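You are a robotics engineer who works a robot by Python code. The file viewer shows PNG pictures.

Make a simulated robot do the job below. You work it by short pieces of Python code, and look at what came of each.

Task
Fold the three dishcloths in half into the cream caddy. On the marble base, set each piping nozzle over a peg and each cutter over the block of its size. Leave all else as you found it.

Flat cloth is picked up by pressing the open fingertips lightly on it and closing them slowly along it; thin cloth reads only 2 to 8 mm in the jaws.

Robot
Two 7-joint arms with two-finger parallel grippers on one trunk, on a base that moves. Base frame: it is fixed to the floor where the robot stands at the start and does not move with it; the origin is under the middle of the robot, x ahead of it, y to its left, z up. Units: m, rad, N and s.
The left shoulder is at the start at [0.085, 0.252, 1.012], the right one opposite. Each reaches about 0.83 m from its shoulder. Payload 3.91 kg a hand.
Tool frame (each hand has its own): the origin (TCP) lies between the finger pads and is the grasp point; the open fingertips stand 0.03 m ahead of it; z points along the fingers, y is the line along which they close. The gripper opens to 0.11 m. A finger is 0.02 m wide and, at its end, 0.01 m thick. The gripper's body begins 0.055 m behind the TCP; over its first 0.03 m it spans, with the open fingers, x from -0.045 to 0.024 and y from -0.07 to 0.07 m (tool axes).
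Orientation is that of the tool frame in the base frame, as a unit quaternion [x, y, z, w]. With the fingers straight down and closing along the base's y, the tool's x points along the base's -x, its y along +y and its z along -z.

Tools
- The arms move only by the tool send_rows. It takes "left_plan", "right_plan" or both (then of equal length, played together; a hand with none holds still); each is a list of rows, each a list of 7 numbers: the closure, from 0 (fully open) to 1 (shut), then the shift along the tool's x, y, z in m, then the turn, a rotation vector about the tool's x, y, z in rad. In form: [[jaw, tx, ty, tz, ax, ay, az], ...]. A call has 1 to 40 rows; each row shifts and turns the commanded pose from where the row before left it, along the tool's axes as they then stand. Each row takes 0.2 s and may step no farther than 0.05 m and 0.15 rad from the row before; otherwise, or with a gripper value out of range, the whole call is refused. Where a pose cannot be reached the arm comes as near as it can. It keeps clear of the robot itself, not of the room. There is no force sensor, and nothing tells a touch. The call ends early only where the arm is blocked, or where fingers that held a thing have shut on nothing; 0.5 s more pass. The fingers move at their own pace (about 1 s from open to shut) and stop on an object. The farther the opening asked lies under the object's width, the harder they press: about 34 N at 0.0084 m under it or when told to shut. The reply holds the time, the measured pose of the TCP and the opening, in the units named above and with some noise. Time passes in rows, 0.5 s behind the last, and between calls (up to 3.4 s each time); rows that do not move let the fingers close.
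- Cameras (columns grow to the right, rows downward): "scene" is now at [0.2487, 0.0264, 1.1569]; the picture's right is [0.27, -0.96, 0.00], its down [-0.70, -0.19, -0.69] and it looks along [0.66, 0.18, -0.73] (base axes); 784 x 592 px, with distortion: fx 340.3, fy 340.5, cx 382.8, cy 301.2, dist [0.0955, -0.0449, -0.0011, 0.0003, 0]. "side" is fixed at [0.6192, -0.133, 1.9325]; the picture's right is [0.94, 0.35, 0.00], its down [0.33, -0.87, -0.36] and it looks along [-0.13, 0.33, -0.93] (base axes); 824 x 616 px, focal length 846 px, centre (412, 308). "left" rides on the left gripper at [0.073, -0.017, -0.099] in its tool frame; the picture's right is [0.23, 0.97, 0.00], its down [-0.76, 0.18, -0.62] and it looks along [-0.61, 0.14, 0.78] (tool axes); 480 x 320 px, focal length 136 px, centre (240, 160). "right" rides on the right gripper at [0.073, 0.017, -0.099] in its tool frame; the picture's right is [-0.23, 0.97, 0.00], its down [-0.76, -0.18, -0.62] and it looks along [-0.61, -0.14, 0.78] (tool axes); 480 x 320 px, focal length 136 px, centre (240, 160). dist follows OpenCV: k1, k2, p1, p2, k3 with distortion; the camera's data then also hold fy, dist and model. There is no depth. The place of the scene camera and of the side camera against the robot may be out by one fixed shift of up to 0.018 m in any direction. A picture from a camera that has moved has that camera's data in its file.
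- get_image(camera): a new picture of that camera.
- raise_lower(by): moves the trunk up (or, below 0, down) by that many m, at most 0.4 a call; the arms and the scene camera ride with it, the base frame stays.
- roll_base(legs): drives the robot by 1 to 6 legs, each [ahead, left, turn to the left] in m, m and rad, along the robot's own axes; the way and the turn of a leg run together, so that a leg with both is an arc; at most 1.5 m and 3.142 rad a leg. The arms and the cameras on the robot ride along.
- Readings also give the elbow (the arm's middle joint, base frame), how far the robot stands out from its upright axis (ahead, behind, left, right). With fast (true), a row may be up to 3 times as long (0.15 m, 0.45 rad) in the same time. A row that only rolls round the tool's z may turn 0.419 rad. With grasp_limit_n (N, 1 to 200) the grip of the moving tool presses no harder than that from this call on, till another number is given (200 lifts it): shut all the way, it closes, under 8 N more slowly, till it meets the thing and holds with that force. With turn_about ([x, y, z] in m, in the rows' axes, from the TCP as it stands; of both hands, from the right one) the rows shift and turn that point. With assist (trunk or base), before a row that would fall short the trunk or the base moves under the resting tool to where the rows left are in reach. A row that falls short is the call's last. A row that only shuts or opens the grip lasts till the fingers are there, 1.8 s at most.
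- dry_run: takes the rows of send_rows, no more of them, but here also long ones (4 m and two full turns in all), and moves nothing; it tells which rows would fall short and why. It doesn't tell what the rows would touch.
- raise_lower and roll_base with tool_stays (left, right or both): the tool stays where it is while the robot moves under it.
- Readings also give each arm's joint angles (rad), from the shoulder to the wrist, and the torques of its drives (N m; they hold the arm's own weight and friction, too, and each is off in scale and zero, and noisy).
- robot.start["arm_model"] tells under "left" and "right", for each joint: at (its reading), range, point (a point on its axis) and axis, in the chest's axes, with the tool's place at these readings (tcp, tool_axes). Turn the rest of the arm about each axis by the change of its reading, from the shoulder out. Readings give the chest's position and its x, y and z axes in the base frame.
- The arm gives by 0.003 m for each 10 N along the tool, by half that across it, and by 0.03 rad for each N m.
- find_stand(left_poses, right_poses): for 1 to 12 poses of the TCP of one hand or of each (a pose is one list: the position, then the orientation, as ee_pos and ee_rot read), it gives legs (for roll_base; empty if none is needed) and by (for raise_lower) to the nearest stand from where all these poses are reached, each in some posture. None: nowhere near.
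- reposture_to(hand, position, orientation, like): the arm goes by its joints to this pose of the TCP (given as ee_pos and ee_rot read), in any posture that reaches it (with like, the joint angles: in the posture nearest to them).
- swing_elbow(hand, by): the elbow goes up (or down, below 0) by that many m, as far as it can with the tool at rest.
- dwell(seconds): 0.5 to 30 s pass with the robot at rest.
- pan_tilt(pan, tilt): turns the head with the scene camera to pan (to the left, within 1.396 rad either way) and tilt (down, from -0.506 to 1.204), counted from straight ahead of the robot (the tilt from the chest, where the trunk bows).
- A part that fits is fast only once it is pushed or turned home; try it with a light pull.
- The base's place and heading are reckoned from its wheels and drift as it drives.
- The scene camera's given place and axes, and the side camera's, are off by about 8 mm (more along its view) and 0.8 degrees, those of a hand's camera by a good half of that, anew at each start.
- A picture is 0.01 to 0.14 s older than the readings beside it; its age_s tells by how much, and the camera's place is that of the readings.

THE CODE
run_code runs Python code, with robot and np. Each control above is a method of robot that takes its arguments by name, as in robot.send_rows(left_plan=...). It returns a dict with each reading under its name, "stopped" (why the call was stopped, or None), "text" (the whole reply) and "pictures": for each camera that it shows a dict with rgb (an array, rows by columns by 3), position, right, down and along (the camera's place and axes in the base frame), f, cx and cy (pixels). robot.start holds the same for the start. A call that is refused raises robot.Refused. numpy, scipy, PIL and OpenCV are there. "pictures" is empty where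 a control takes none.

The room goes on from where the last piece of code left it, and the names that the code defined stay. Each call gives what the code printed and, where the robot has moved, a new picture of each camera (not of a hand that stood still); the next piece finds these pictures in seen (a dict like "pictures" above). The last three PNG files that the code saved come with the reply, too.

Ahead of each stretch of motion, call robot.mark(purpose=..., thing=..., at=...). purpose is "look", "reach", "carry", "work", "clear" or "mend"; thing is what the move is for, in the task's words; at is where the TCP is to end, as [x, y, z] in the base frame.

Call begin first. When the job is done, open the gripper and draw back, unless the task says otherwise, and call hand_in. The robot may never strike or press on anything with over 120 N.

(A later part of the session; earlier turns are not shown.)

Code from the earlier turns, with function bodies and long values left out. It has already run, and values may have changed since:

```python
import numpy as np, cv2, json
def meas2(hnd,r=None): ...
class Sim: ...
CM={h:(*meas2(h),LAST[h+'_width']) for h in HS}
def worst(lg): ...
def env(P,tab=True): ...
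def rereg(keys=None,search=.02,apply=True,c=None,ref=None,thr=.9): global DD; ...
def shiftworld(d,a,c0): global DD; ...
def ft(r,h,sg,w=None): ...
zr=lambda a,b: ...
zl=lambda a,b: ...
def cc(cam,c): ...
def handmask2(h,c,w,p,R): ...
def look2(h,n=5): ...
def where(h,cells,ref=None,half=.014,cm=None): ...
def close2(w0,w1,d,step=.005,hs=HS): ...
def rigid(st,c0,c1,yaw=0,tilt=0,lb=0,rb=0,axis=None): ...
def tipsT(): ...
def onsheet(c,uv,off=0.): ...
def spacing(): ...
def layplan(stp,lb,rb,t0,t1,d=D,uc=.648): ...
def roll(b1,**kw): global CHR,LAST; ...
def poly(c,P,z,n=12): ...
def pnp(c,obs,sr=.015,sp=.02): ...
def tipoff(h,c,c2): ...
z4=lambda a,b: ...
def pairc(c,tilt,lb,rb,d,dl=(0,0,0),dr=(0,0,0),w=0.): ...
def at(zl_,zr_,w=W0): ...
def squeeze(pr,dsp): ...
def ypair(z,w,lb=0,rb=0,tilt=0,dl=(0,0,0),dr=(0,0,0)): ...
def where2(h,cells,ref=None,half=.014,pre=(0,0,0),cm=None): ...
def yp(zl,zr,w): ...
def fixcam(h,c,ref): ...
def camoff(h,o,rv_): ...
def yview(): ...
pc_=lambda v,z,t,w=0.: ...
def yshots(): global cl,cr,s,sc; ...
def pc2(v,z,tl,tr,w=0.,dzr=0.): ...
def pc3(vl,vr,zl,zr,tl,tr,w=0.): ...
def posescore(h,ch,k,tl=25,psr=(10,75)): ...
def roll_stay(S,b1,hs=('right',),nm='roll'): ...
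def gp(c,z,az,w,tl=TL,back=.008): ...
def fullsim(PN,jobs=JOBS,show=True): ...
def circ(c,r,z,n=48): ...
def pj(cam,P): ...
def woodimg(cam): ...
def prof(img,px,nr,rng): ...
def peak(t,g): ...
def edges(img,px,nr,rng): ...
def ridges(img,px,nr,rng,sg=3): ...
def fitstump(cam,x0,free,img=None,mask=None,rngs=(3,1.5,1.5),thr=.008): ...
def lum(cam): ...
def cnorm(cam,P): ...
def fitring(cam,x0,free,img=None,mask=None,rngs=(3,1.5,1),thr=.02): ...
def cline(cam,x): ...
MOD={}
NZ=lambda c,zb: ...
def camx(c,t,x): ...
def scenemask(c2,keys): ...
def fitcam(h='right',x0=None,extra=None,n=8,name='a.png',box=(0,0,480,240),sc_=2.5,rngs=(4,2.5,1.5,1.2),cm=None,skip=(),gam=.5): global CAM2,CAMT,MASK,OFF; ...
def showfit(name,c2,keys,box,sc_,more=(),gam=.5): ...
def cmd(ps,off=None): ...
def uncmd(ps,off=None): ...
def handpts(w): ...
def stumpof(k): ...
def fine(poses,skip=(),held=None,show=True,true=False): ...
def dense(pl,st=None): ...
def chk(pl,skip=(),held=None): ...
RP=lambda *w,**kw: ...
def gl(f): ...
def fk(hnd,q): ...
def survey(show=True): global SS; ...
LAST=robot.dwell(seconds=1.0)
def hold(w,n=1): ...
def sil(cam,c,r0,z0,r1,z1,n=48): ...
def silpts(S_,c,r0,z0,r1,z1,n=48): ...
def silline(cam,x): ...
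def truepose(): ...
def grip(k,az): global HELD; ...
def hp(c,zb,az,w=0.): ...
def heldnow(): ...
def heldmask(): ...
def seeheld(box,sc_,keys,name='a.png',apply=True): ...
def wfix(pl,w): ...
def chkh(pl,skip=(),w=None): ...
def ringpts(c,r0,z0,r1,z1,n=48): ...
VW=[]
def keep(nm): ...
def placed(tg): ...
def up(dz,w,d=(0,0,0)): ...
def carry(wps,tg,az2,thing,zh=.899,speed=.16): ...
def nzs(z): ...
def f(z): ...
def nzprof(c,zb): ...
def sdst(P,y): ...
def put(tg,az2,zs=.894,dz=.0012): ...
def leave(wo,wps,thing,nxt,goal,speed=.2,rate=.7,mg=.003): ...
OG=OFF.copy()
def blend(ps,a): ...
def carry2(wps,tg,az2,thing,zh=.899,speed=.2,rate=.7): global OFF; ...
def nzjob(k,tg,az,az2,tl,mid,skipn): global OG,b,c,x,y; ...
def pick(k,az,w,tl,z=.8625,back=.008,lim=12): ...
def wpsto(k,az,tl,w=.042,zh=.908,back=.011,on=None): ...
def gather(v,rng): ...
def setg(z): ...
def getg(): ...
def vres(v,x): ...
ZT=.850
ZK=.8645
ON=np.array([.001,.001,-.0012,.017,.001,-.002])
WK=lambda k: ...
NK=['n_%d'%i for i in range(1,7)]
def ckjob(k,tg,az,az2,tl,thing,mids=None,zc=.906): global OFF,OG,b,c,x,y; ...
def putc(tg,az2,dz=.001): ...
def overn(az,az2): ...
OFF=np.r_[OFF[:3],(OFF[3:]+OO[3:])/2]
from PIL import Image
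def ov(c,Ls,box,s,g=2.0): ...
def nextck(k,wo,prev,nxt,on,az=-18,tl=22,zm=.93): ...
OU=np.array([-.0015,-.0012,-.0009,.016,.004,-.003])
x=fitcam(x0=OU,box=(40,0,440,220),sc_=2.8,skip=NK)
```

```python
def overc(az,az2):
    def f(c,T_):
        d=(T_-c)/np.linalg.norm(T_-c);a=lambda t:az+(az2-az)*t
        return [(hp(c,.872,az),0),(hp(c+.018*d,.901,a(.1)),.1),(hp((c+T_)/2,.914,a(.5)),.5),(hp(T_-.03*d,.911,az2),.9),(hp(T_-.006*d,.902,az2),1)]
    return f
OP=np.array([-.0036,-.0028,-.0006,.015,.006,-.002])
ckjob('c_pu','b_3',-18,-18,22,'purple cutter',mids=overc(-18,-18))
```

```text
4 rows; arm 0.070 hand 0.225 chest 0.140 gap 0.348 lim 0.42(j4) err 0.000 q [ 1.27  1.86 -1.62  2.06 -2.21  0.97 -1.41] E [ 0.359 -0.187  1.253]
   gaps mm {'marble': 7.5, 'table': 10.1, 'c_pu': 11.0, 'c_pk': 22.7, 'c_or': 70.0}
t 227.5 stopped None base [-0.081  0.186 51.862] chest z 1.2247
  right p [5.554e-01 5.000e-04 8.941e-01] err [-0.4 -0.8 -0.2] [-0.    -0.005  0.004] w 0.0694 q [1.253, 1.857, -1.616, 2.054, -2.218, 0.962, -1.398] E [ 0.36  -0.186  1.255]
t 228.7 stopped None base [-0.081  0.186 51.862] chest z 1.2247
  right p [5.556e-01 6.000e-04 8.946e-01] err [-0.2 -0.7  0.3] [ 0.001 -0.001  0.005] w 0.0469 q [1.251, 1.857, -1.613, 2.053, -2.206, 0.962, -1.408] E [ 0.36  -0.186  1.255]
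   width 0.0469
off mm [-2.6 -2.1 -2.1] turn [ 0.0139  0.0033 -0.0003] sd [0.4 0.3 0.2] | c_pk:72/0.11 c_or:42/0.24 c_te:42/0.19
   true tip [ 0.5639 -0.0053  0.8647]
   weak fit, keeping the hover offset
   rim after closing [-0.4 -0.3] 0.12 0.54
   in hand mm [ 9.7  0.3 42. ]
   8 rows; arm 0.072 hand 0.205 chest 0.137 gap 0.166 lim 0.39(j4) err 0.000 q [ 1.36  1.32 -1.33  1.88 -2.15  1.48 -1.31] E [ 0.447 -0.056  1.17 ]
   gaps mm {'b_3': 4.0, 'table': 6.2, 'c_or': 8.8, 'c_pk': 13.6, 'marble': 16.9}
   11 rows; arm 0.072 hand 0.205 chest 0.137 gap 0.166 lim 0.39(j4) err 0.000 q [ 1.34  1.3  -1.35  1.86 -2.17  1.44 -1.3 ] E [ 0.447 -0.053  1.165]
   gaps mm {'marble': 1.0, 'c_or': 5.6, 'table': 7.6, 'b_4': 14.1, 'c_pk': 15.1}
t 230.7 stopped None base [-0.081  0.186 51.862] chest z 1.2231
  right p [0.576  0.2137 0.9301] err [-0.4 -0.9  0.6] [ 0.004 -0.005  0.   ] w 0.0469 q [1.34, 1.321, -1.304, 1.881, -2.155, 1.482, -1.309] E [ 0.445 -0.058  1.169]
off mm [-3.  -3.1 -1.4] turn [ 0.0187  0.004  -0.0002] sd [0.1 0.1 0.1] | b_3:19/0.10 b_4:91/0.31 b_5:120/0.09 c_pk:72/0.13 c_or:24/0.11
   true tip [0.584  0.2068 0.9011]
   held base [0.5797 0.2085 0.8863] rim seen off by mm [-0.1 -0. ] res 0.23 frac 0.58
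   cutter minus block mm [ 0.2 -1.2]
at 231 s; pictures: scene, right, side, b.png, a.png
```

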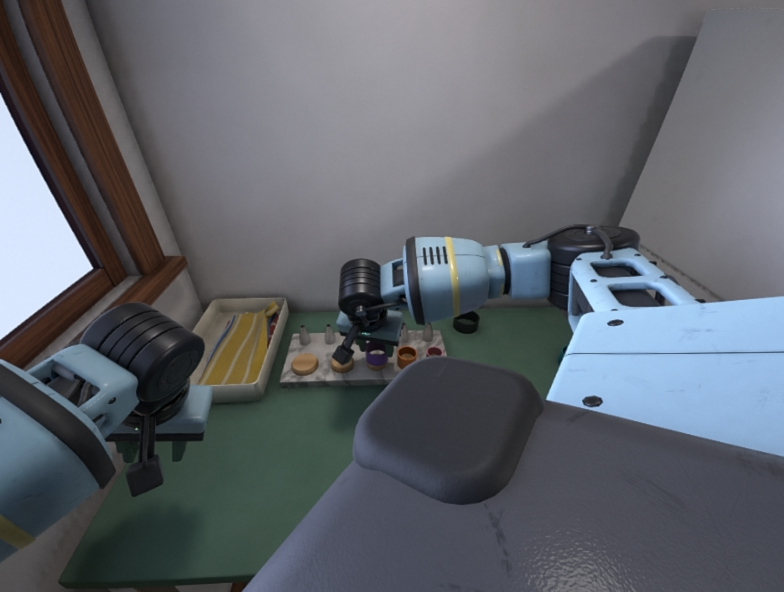

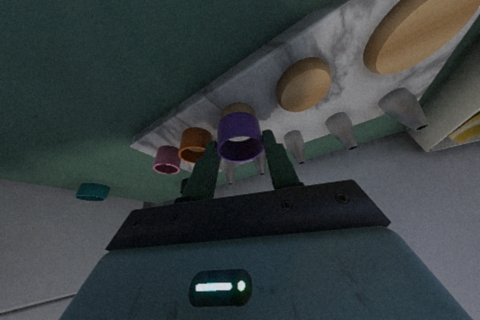

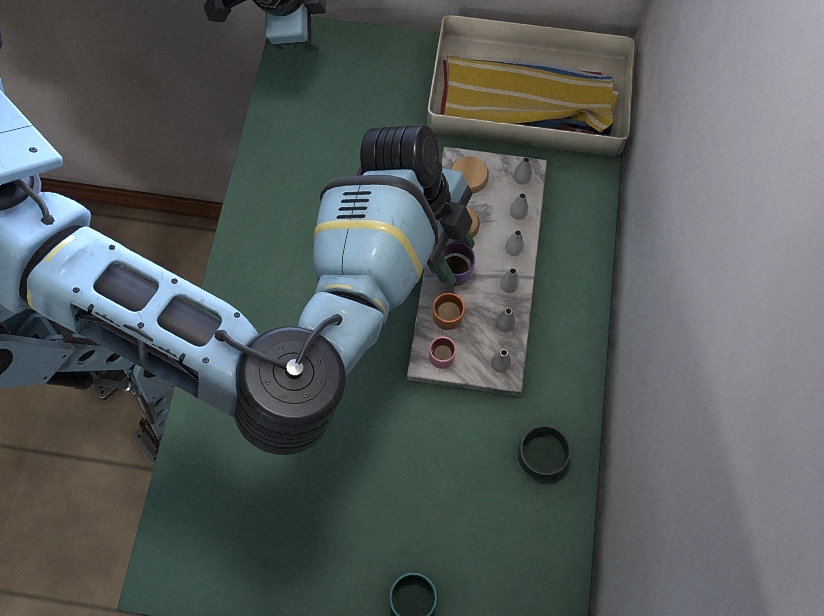

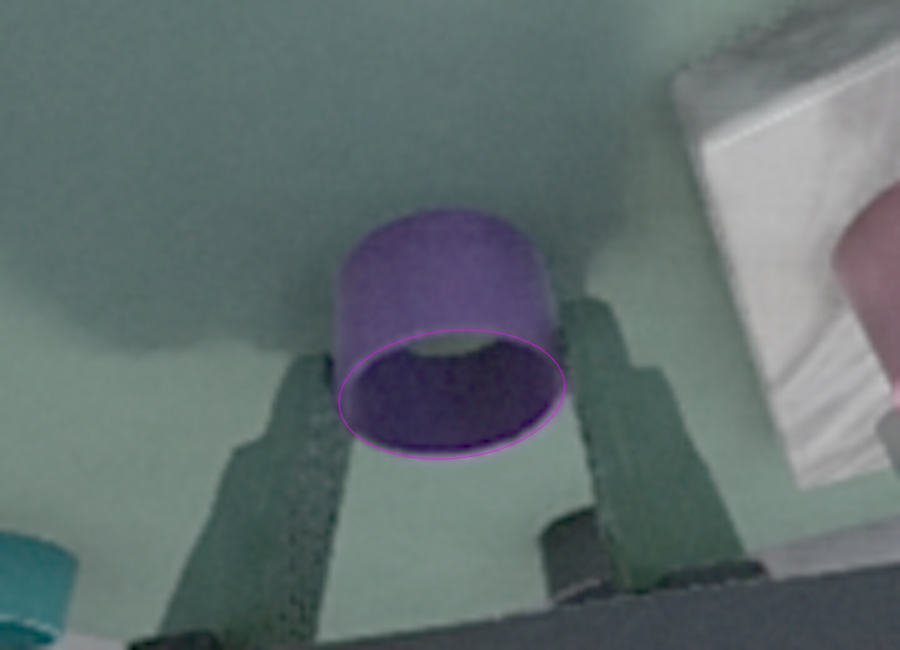

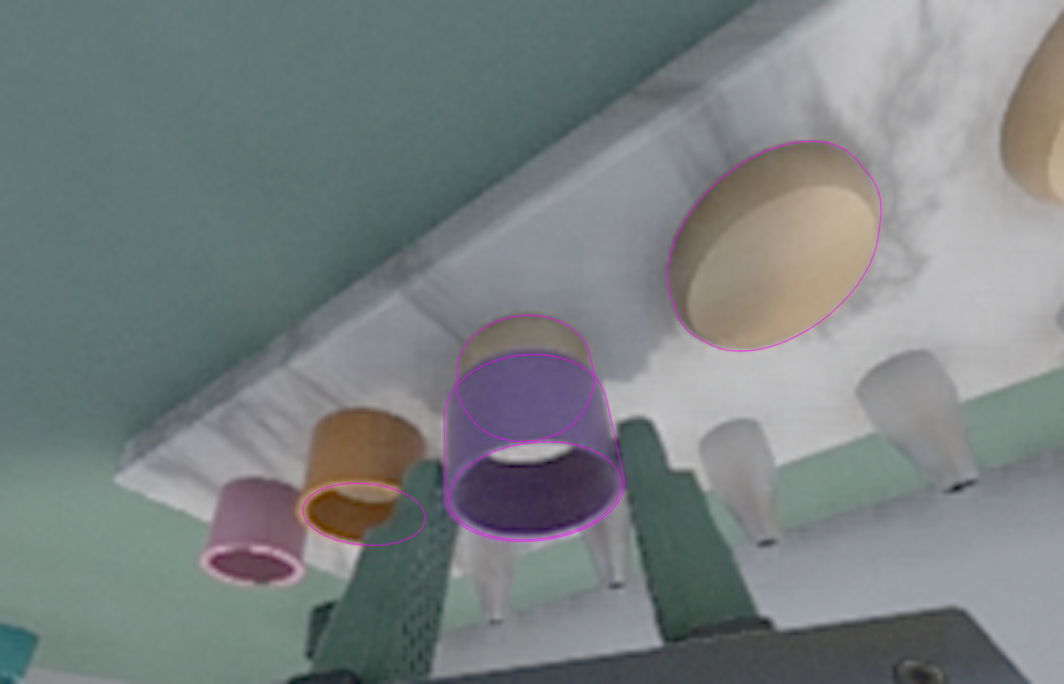

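```python
putc('b_3',-18,dz=.001)
x=fitcam(extra=heldmask(),name=None,skip=NK);b,x,y=seeheld((100,20,380,200),3.8,['c_or','b_4'])
print('cutter minus block',((x[:2]-MOD['b_3'][:2])*1e3).round(1))
```

```text
corr mm [-0.3  0.9] down mm 17.3
   3 rows; arm 0.138 hand 0.205 chest 0.137 gap 0.168 lim 0.53(j6) err 0.000 q [ 1.32  1.3  -1.32  1.85 -2.17  1.45 -1.3 ] E [ 0.446 -0.053  1.163]
   gaps mm {'marble': 0.4, 'c_or': 5.8, 'b_4': 13.4, 'table': 17.9, 'n_4': 39.6}
t 231.6 stopped None base [-0.081  0.186 51.862] chest z 1.2232
  right p [0.5758 0.2152 0.9134] err [-0.2 -0.4  1.1] [ 0.005 -0.008  0.   ] w 0.0469 q [1.312, 1.304, -1.318, 1.861, -2.182, 1.449, -1.295] E [ 0.446 -0.054  1.163]
   err mm [-0.2 -0.4  1.1]
off mm [-3.1 -2.8 -1.5] turn [ 0.0175  0.004  -0.0027] sd [0.2 0.2 0.1] | b_4:95/0.26 b_5:123/0.07 c_pk:57/0.12 c_or:18/0.07
   true tip [0.5838 0.2087 0.8842]
   held base [0.5794 0.2102 0.8694] rim seen off by mm [0.1 0.1] res 0.18 frac 0.57
cutter minus block [0.  0.6]
at 232 s; pictures: scene, right, side, a.png
```

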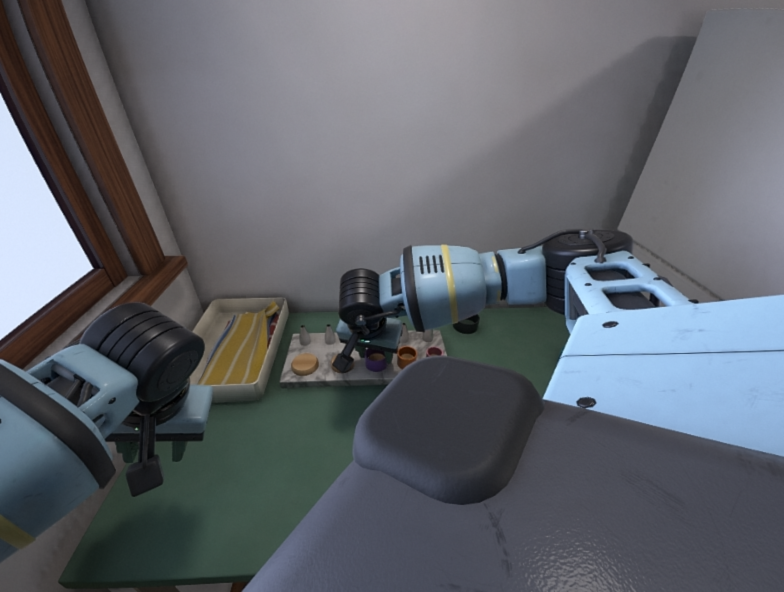

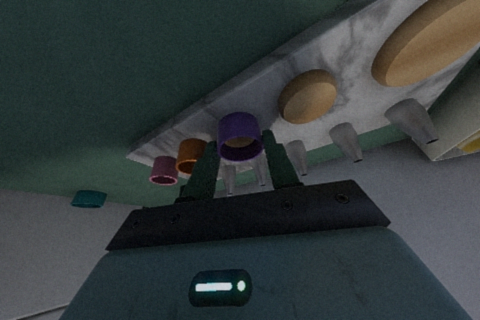

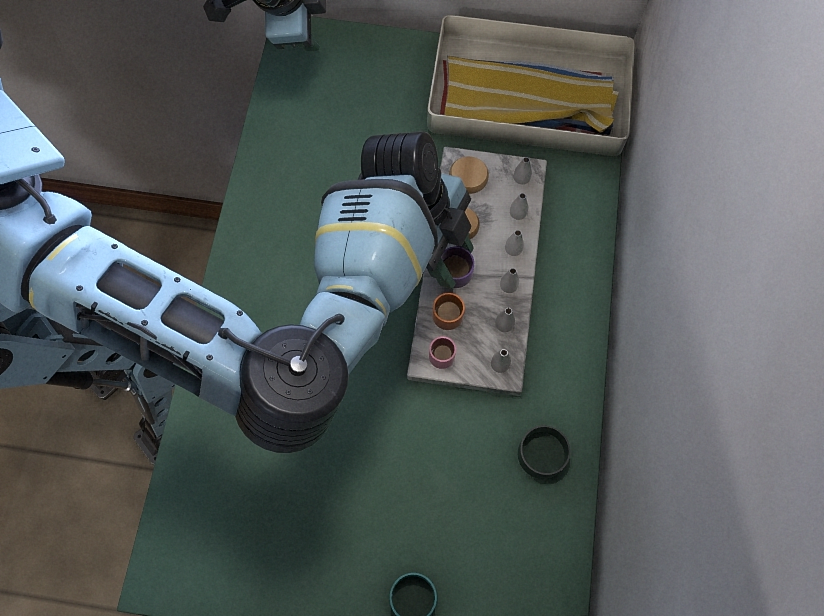

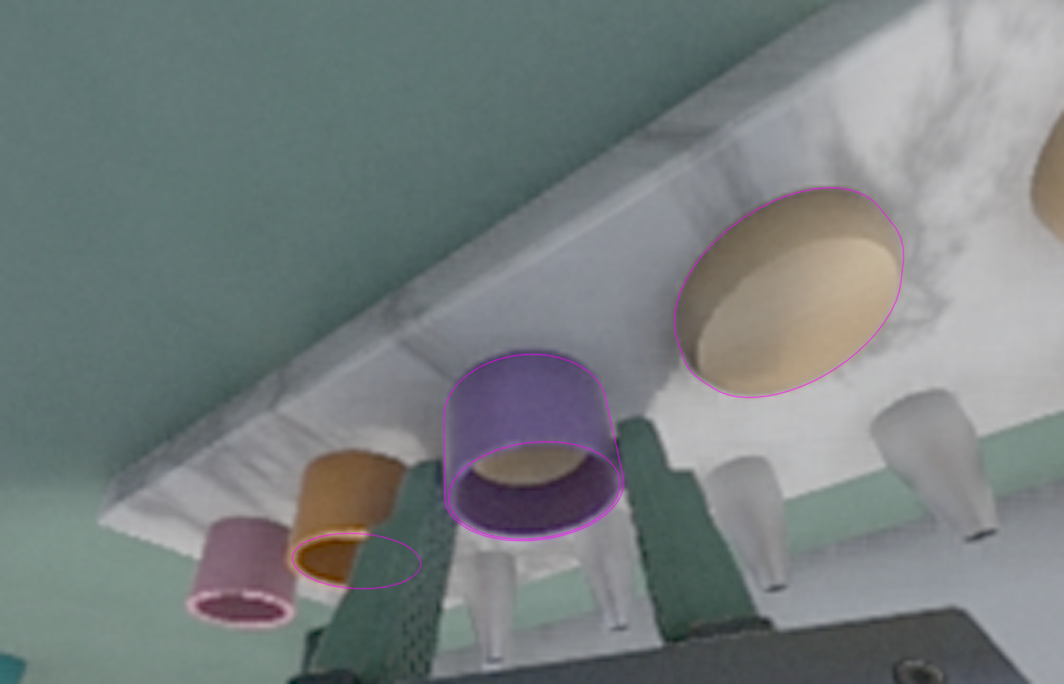

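```python
placed('b_3')
nextck('c_te',.0535,'purple cutter','teal cutter',ON,zm=.935)
x=fitcam(x0=ON,box=(40,0,440,220),sc_=2.8,skip=NK);keep('c_te hover')
```

```text
13 rows; arm 0.034 hand 0.050 chest 0.129 gap 0.166 lim 0.39(j2) err 0.000 q [ 1.28  2.17 -1.8   1.72 -1.73  0.56 -2.17] E [ 0.28  -0.231  1.302]
   gaps mm {'c_pu': 2.2, 'c_or': 5.5, 'b_4': 13.4, 'c_te': 16.5, 'marble': 18.1}
   17 rows; arm 0.034 hand 0.050 chest 0.129 gap 0.166 lim 0.39(j2) err 0.000 q [ 1.29  2.1  -1.88  1.68 -1.8   0.5  -2.1 ] E [ 0.295 -0.226  1.287]
   gaps mm {'c_pu': 2.2, 'c_or': 5.5, 'c_te': 6.1, 'table': 9.7, 'b_4': 13.4}
t 232.2 stopped None base [-0.081  0.186 51.862] chest z 1.2231
  right p [0.5758 0.215  0.9117] err [-0.3 -0.6 -0.6] [ 0.004  0.003 -0.001] w 0.0539 q [1.312, 1.304, -1.316, 1.855, -2.173, 1.445, -1.302] E [ 0.446 -0.054  1.163]
t 235.3 stopped None base [-0.081  0.186 51.862] chest z 1.2228
  right p [ 0.578  -0.2131  0.9257] err [-0.2 -1.1 -0.2] [-0.002  0.004  0.006] w 0.077 q [1.347, 2.176, -1.817, 1.719, -1.747, 0.609, -2.203] E [ 0.272 -0.236  1.293]
off mm [ 2.1 -0.2 -1.5] turn [ 0.0223  0.0048 -0.0057] sd [0.5 0.3 0.6] | c_te:72/0.10 c_bk:72/0.12
   true tip [ 0.5907 -0.2172  0.8964]
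at 235 s; pictures: scene, right, side, a.png
```

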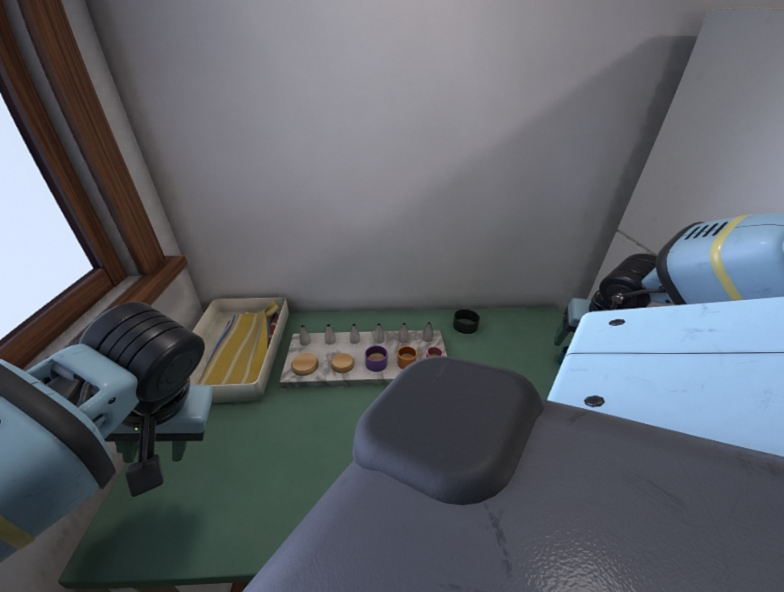

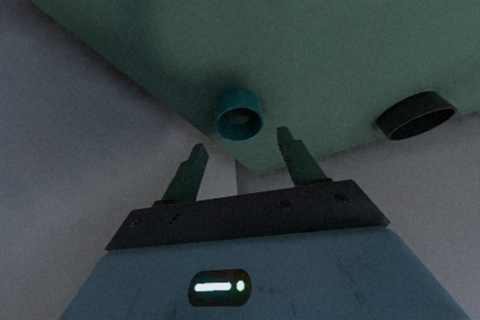

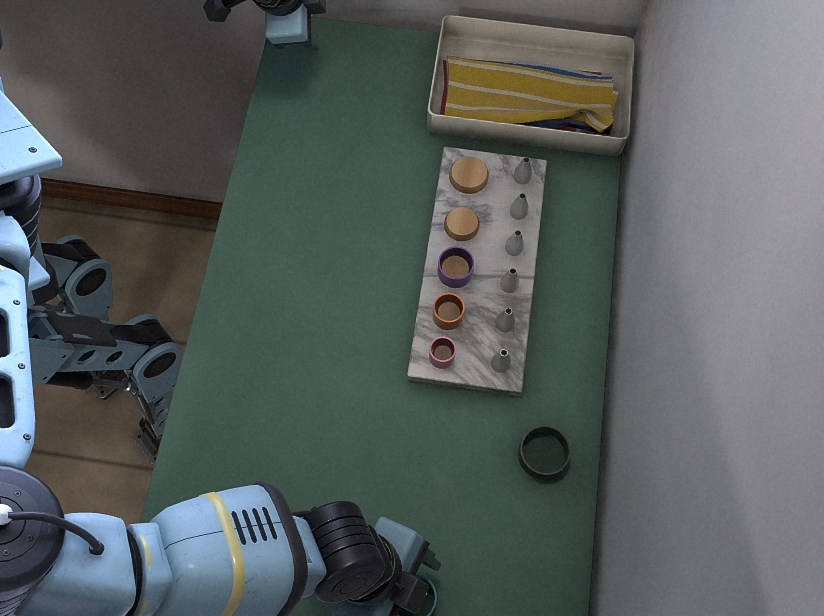

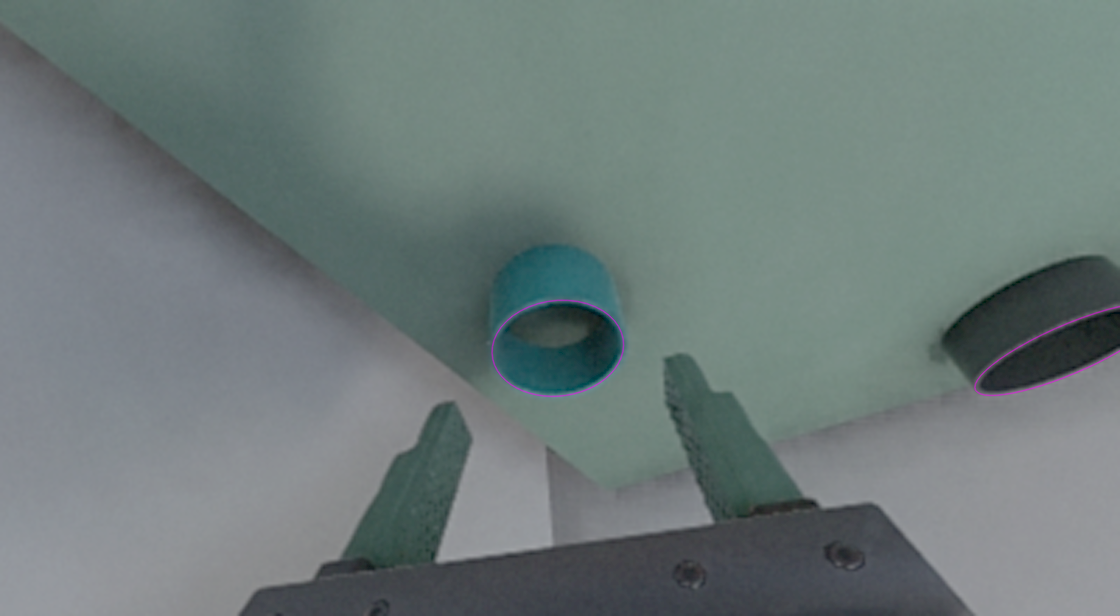

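```python
OP=np.array([-.003,-.0033,-.0014,.018,.004,-.001])
def overt(c,T_):
    d=(T_-c)/np.linalg.norm(T_-c)
    return [(hp(c,.864,-18),0),(hp(c+.04*d,.892,-18),.1),(hp(c+.2*d,.914,-18),.5),(hp(T_-.035*d,.912,-18),.95),(hp(T_-.007*d,.903,-18),1)]
ckjob('c_te','b_4',-18,-18,22,'teal cutter',mids=overt)
```

```text
4 rows; arm 0.029 hand 0.050 chest 0.129 gap 0.403 lim 0.40(j2) err 0.000 q [ 1.37  2.12 -1.91  1.69 -1.84  0.54 -2.1 ] E [ 0.287 -0.232  1.28 ]
   gaps mm {'table': 10.1, 'c_te': 10.6, 'fridge': 38.0, 'c_bk': 155.4, 'wall': 190.8}
t 236.4 stopped None base [-0.081  0.186 51.862] chest z 1.2228
  right p [ 0.5772 -0.2113  0.893 ] err [ 0.2 -0.6 -0.7] [ 0.002 -0.004  0.005] w 0.077 q [1.353, 2.115, -1.908, 1.691, -1.836, 0.524, -2.1] E [ 0.288 -0.231  1.281]
t 237.5 stopped None base [-0.081  0.186 51.862] chest z 1.2228
  right p [ 0.5774 -0.2112  0.8931] err [ 0.4 -0.5 -0.6] [ 0.002 -0.004  0.005] w 0.0538 q [1.353, 2.114, -1.906, 1.691, -1.836, 0.524, -2.1] E [ 0.289 -0.23   1.281]
   width 0.0538
off mm [ 1.4 -0.8 -1. ] turn [ 0.0223  0.0065 -0.0056] sd [3.  2.  1.6] | c_bk:65/0.10
   true tip [ 0.5898 -0.216   0.8644]
   rim after closing [ 0.6 -1.3] 0.23 0.57
   in hand mm [ 8.4  0.1 42.1]
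   15 rows; arm 0.032 hand 0.052 chest 0.127 gap 0.116 lim 0.40(j2) err 0.000 q [ 1.42  1.11 -1.32  1.73 -2.16  1.57 -1.3 ] E [0.46  0.01  1.149]
   gaps mm {'b_4': 5.4, 'table': 6.4, 'c_pu': 11.1, 'c_or': 17.2, 'c_pk': 17.8}
   18 rows; arm 0.032 hand 0.052 chest 0.126 gap 0.116 lim 0.40(j2) err 0.000 q [ 1.39  1.09 -1.34  1.71 -2.18  1.54 -1.29] E [0.459 0.012 1.143]
   gaps mm {'marble': 1.0, 'table': 5.9, 'c_pu': 6.4, 'b_5': 13.4, 'c_or': 16.9}
t 241.0 stopped None base [-0.081  0.186 51.862] chest z 1.2243
  right p [0.5736 0.2859 0.931 ] err [-1.2 -1.4  1. ] [ 0.005 -0.     0.   ] w 0.0538 q [1.436, 1.112, -1.351, 1.73, -2.154, 1.557, -1.286] E [0.46  0.009 1.153]
off mm [-4.2 -3.5 -1.1] turn [0.0232 0.0035 0.0026] sd [0.2 0.2 0.2] | b_4:18/0.16 b_5:107/0.15 c_pk:72/0.23 c_or:58/0.18 c_pu:23/0.52
   true tip [0.5802 0.2786 0.9022]
   held base [0.5771 0.2796 0.8878] rim seen off by mm [1.4 0. ] res 0.29 frac 0.56
   cutter minus block mm [-1.  -1.5]
at 241 s; pictures: scene, right, side, b.png, a.png
```

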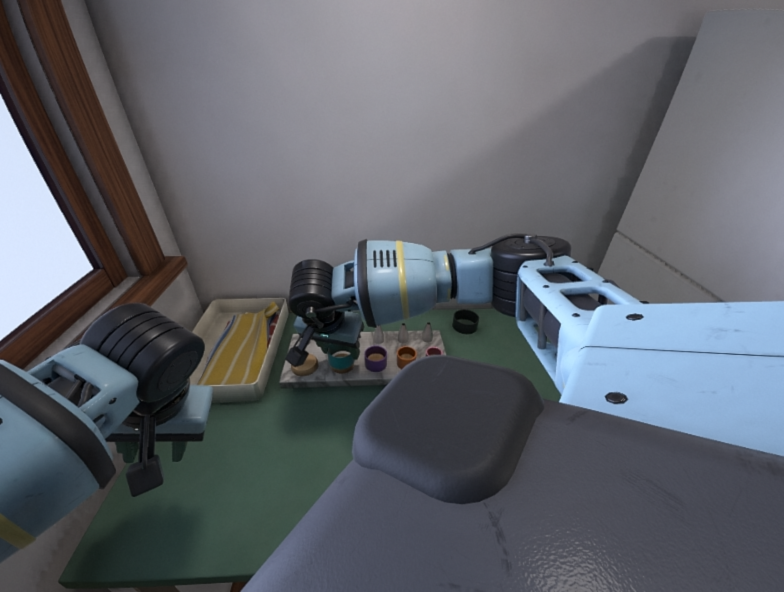

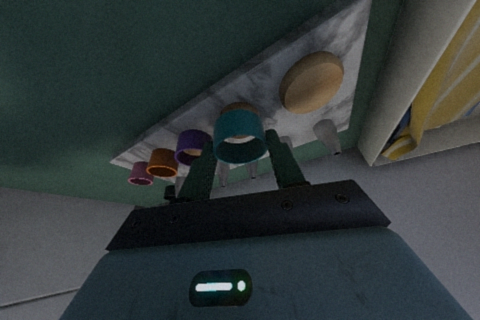

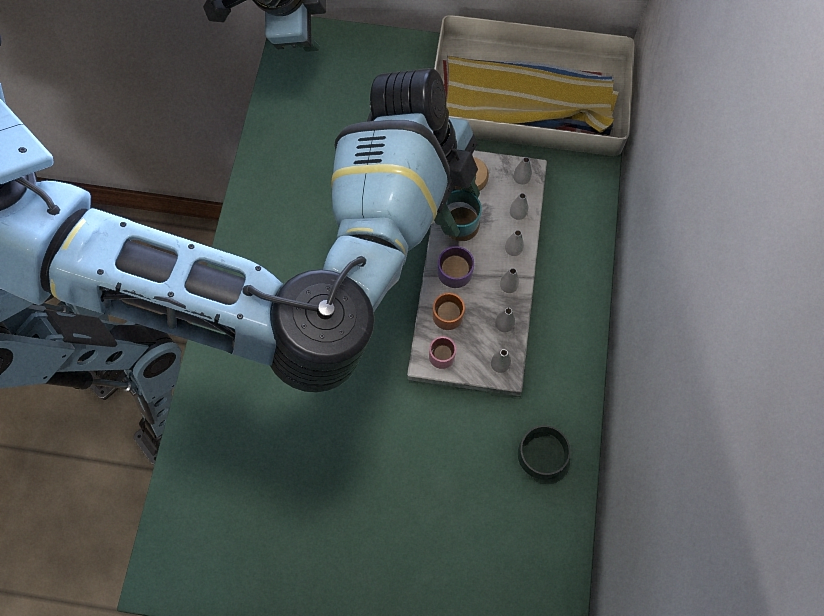

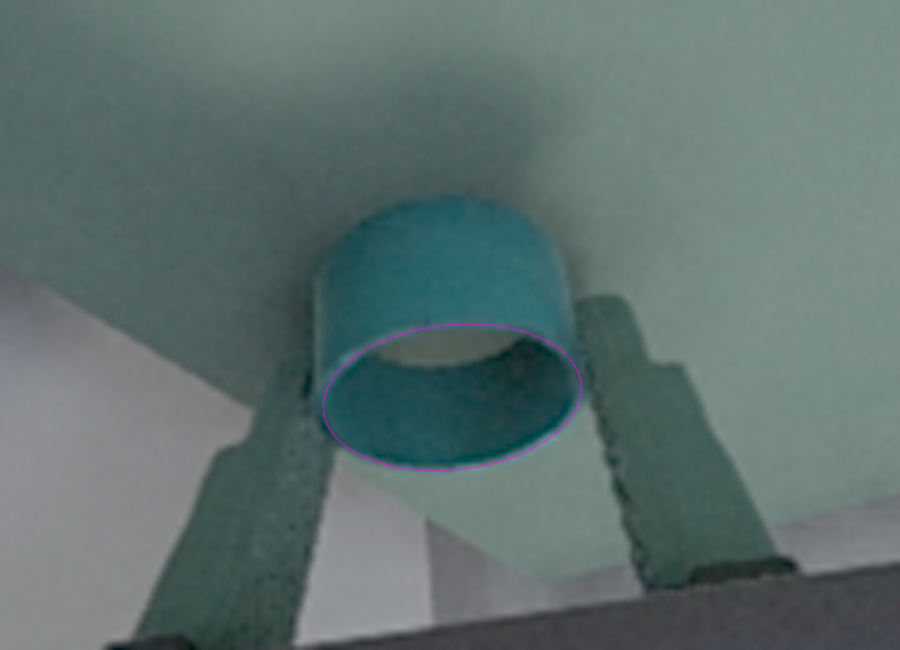

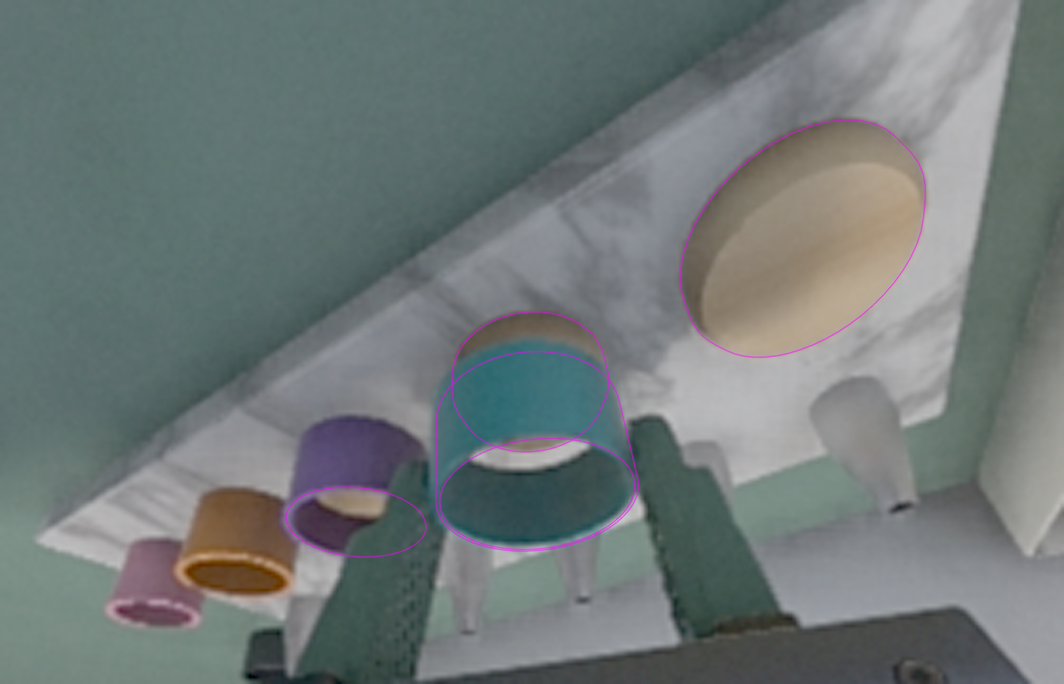

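```python
def cmpheld(box=(200,85,280,175),s=7,g=2.2):
    out=[];k=HELD['k']
    v=VW[-3];c2=camx(v['c'],v['t'],v['x']);yy=v['mod'][k];st=np.array([yy[0],yy[1],yy[2]+.001,ZT,yy[2]+.001,yy[3]])
    out.append(ov(c2,[silline(c2,st),cline(c2,yy)],box,s,g))
    v=VW[-2];c2=camx(v['c'],v['t'],OG);yy=HELD['y'];st=np.array([yy[0],yy[1],yy[2]+.001,ZT,yy[2]+.001,yy[3]]);L=[silline(c2,st),cline(c2,yy)]
    out.append(ov(c2,L,box,s,g));out.append(ov(CAM2,L,box,s,g))
    Image.fromarray(np.concatenate(out,1)).save('a.png')
cmpheld()
```

```text
at 241 s; pictures: a.png
```

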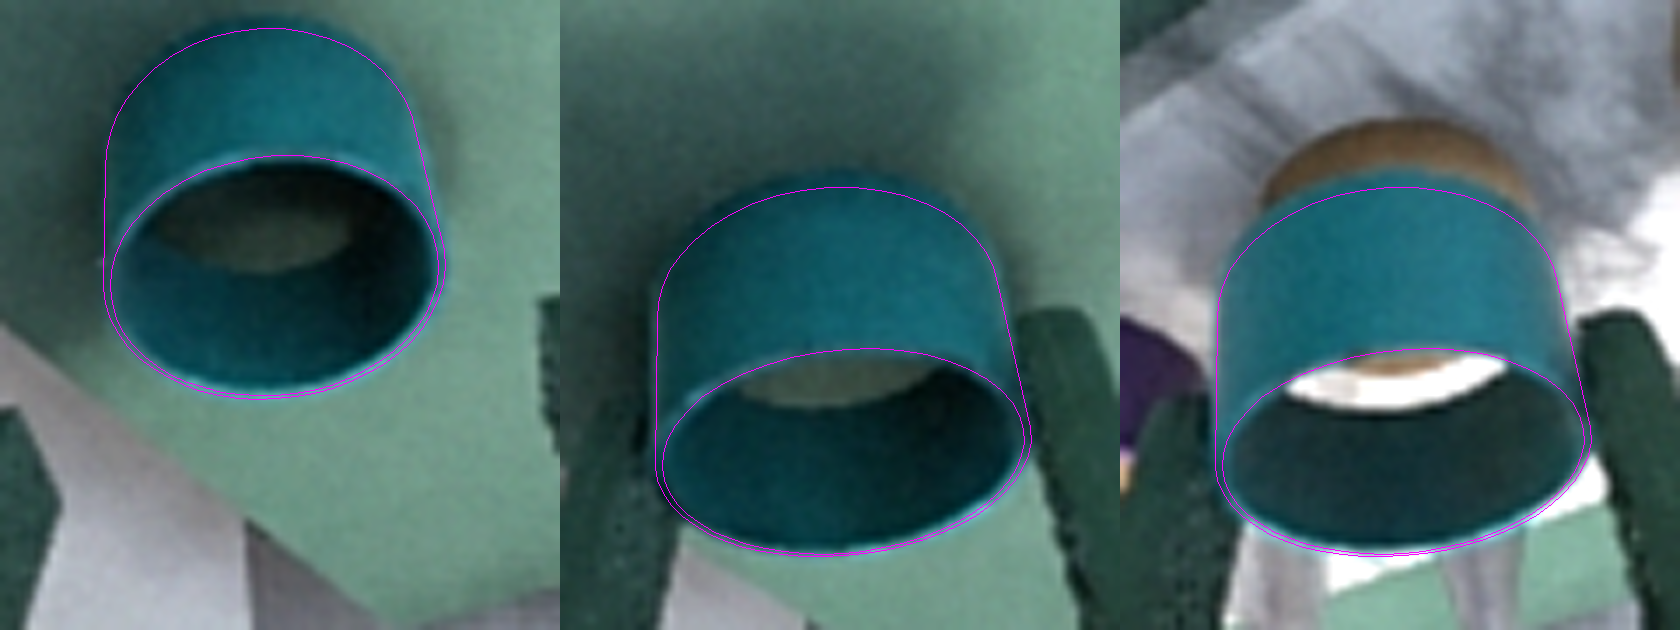

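```python
putc('b_4',-18,dz=.0016)
x=fitcam(extra=heldmask(),name=None,skip=NK);b,x,y=seeheld((100,20,380,200),3.8,['c_pu','b_5'])
print('cutter minus block',((x[:2]-MOD['b_4'][:2])*1e3).round(1))
```

```text
corr mm [1.1 1.1] down mm 18.2
   4 rows; arm 0.137 hand 0.205 chest 0.126 gap 0.116 lim 0.45(j6) err 0.000 q [ 1.41  1.09 -1.36  1.7  -2.17  1.53 -1.28] E [0.46  0.014 1.145]
   gaps mm {'marble': 0.5, 'c_pu': 6.9, 'b_5': 12.6, 'table': 18.0, 'n_3': 39.6}
t 242.0 stopped None base [-0.081  0.186 51.862] chest z 1.2243
  right p [0.5766 0.2872 0.9124] err [ 0.8 -1.2  0.6] [ 0.    -0.003 -0.003] w 0.0538 q [1.41, 1.093, -1.363, 1.698, -2.178, 1.524, -1.283] E [0.459 0.013 1.146]
   err mm [ 0.8 -1.2  0.6]
off mm [-4.  -3.7 -0.4] turn [0.0252 0.0076 0.0027] sd [0.2 0.2 0.2] | b_5:111/0.14 c_pk:72/0.22 c_or:56/0.15 c_pu:21/0.62
   true tip [0.5835 0.2795 0.8843]
   held base [0.5803 0.2808 0.8699] rim seen off by mm [0.9 0.5] res 0.43 frac 0.58
cutter minus block [1.8 0.1]
at 242 s; pictures: scene, right, side, a.png
```

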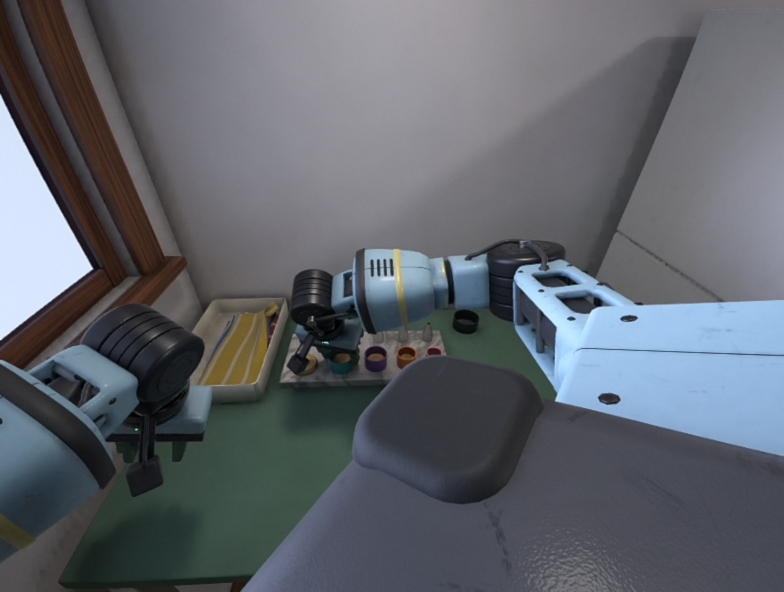

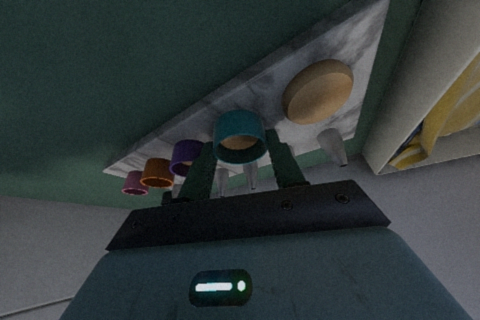

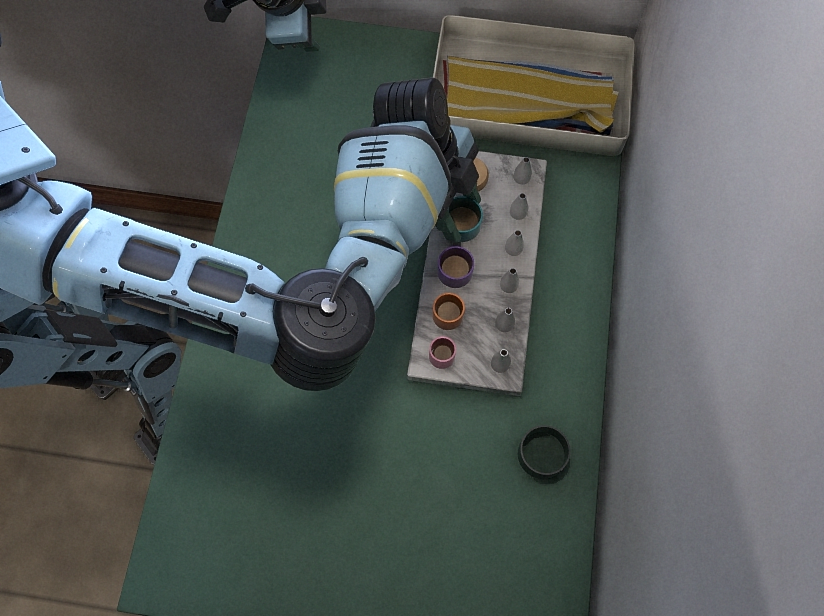

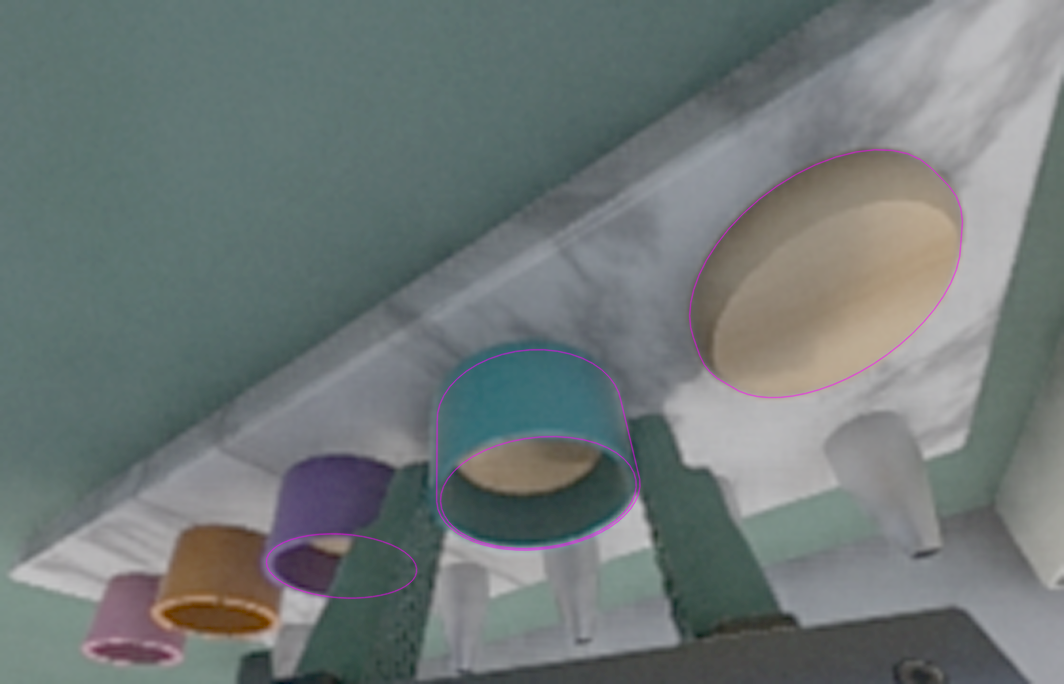

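```python
placed('b_4')
OB=np.array([-.0008,0,-.0008,.02,.003,-.002])
k='c_bk';wo=.0605;on=OB;az=-18;tl=22
p,R,_=CM['right'];t0=(p+.03*R[:,2])[:2];T_=MOD[k][:2];d=(T_-t0)/np.linalg.norm(T_-t0);w=WK(k)
W_=[up(.024,wo),up(.046,wo+.004,.014*d),cmd(gp(t0*.55+T_*.45,.94,az,.078,tl,.011),(OFF+on)/2),cmd(gp(T_-.075*d,.935,az,w,tl,.011),on),cmd(gp(T_-.018*d,.913,az,w,tl,.011),on),cmd(gp(T_,.897,az,w,tl,.011),on)]
leave(wo,W_,'teal cutter','black cutter',cmd(gp(MOD[k],ZK,az,w,tl,.011),on),mg=.0015)
x=fitcam(x0=OB,box=(40,0,440,220),sc_=2.8,skip=NK);keep('c_bk hover')
```

```text
11 rows; arm 0.109 hand 0.064 chest 0.126 gap 0.115 lim 0.41(j6) err 0.000 q [ 1.32  1.63 -1.44  1.41 -1.86  1.   -1.99] E [ 0.405 -0.14   1.216]
   gaps mm {'c_te': 2.4, 'c_pu': 5.9, 'b_5': 13.2, 'c_bk': 17.3, 'marble': 18.6}
   15 rows; arm 0.109 hand 0.064 chest 0.126 gap 0.115 lim 0.41(j6) err 0.000 q [ 1.28  1.59 -1.48  1.36 -1.87  0.92 -1.96] E [ 0.411 -0.13   1.207]
   gaps mm {'c_te': 2.4, 'c_pu': 5.9, 'c_bk': 6.4, 'table': 10.3, 'b_5': 13.2}
t 242.6 stopped None base [-0.081  0.186 51.862] chest z 1.2243
  right p [0.575  0.2877 0.9121] err [-0.9 -0.7  0.3] [ 0.002 -0.006 -0.   ] w 0.0606 q [1.408, 1.093, -1.365, 1.7, -2.18, 1.524, -1.279] E [0.458 0.013 1.146]
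t 245.3 stopped None base [-0.081  0.186 51.862] chest z 1.2243
  right p [ 0.7169 -0.0152  0.926 ] err [ 0.1 -0.8  0.5] [-0.001 -0.004  0.   ] w 0.0826 q [1.243, 1.632, -1.367, 1.403, -1.861, 0.988, -1.986] E [ 0.405 -0.139  1.218]
off mm [ 2.  -0.9 -3.9] turn [ 0.0191  0.0014 -0.002 ] sd [0.6 0.4 0.7] | c_bk:72/0.20
   true tip [ 0.7298 -0.0202  0.8944]
at 245 s; pictures: scene, right, side, a.png
```

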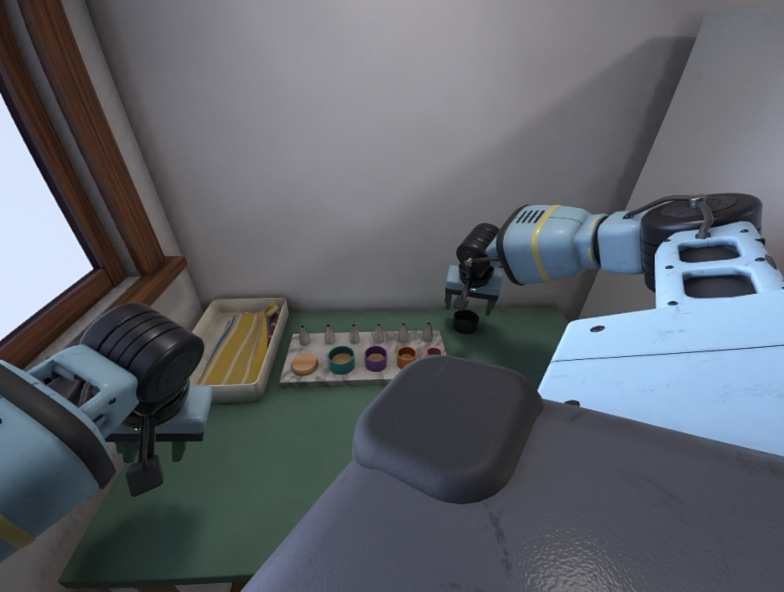

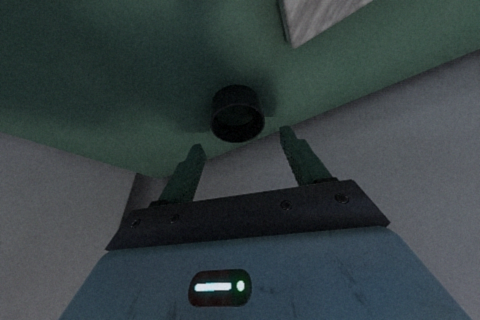

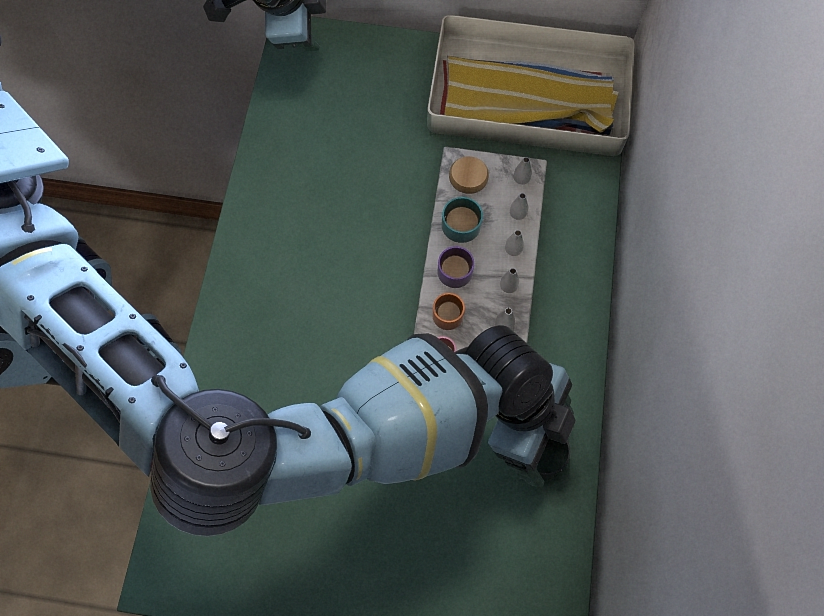

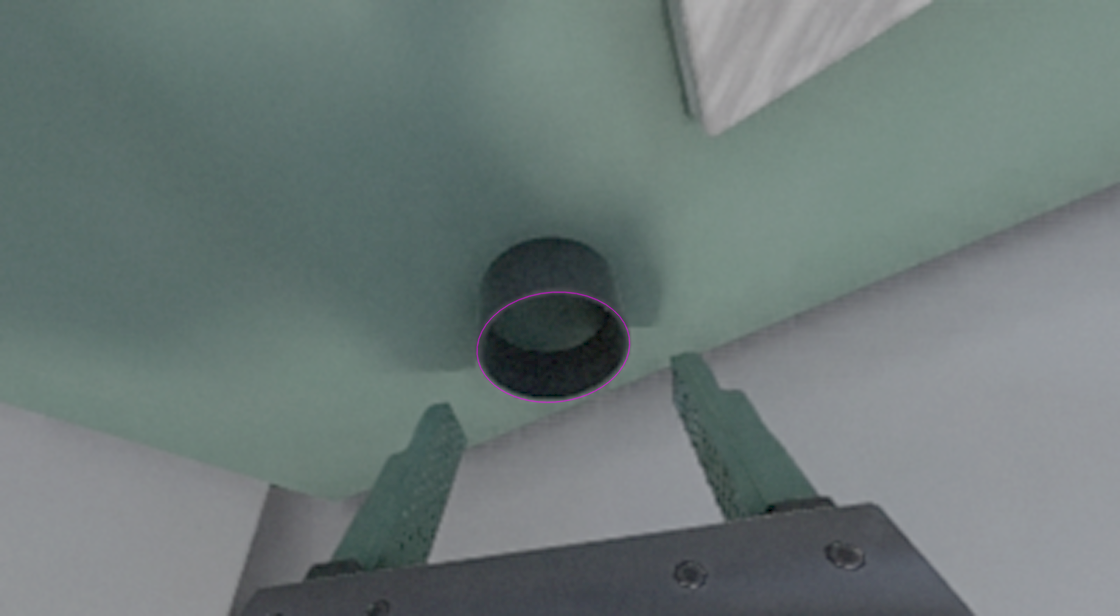

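```python
OFF=np.array([-.0005,-.0002,-.0017,.019,.002,-.002]);k='c_bk'
pick(k,-18,WK(k),22,z=ZK,back=.011,lim=20);assert abs(LAST['right_width']-2*(MOD[k][2]+.001))<.003
ims=[robot.get_image(camera='right')['pictures']['right'] for _ in range(5)]
CAMT=cc('right',ims[0]);CAMT['rgb']=np.mean([i['rgb'] for i in ims],0).astype(np.uint8)
p,R=meas2('right');CAM2=camx(CAMT,p+.03*R[:,2],OFF);y0=MOD[k].copy()
xx,e,fr=fitring(CAM2,y0,(0,1),mask=handmask2('right',CAMT,LAST['right_width'],p,R),thr=.01);print('rim after closing',((xx-y0)[:2]*1e3).round(1),round(e,2),round(fr,2))
st=np.array([xx[0],xx[1],xx[2]+.001,ZT,xx[2]+.001,xx[3]])
Image.fromarray(np.concatenate([ov(CAM2,[],(190,85,290,180),8,3.),ov(CAM2,[silline(CAM2,st),cline(CAM2,xx)],(190,85,290,180),8,3.)],1)).save('a.png')
```

```text
4 rows; arm 0.109 hand 0.064 chest 0.144 gap 0.357 lim 0.94(j2) err 0.000 q [ 1.21  1.59 -1.41  1.36 -1.86  0.92 -1.96] E [ 0.411 -0.131  1.207]
   gaps mm {'table': 10.1, 'c_bk': 11.0, 'marble': 44.1, 'n_2': 47.3, 'wall': 53.6}
t 246.4 stopped None base [-0.081  0.186 51.862] chest z 1.2243
  right p [ 0.7164 -0.0138  0.8939] err [-0.2  0.5 -0. ] [-0.002 -0.005  0.002] w 0.0826 q [1.196, 1.588, -1.401, 1.363, -1.871, 0.911, -1.957] E [ 0.411 -0.13   1.208]
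t 247.8 stopped None base [-0.081  0.186 51.862] chest z 1.2243
  right p [ 0.7165 -0.0147  0.894 ] err [-0.1 -0.5  0.1] [-0.    -0.005  0.004] w 0.0606 q [1.196, 1.59, -1.401, 1.363, -1.869, 0.909, -1.958] E [ 0.411 -0.131  1.208]
   width 0.0606
rim after closing [-0.5 -0.1] 0.29 0.6
at 248 s; pictures: scene, right, side, a.png
```

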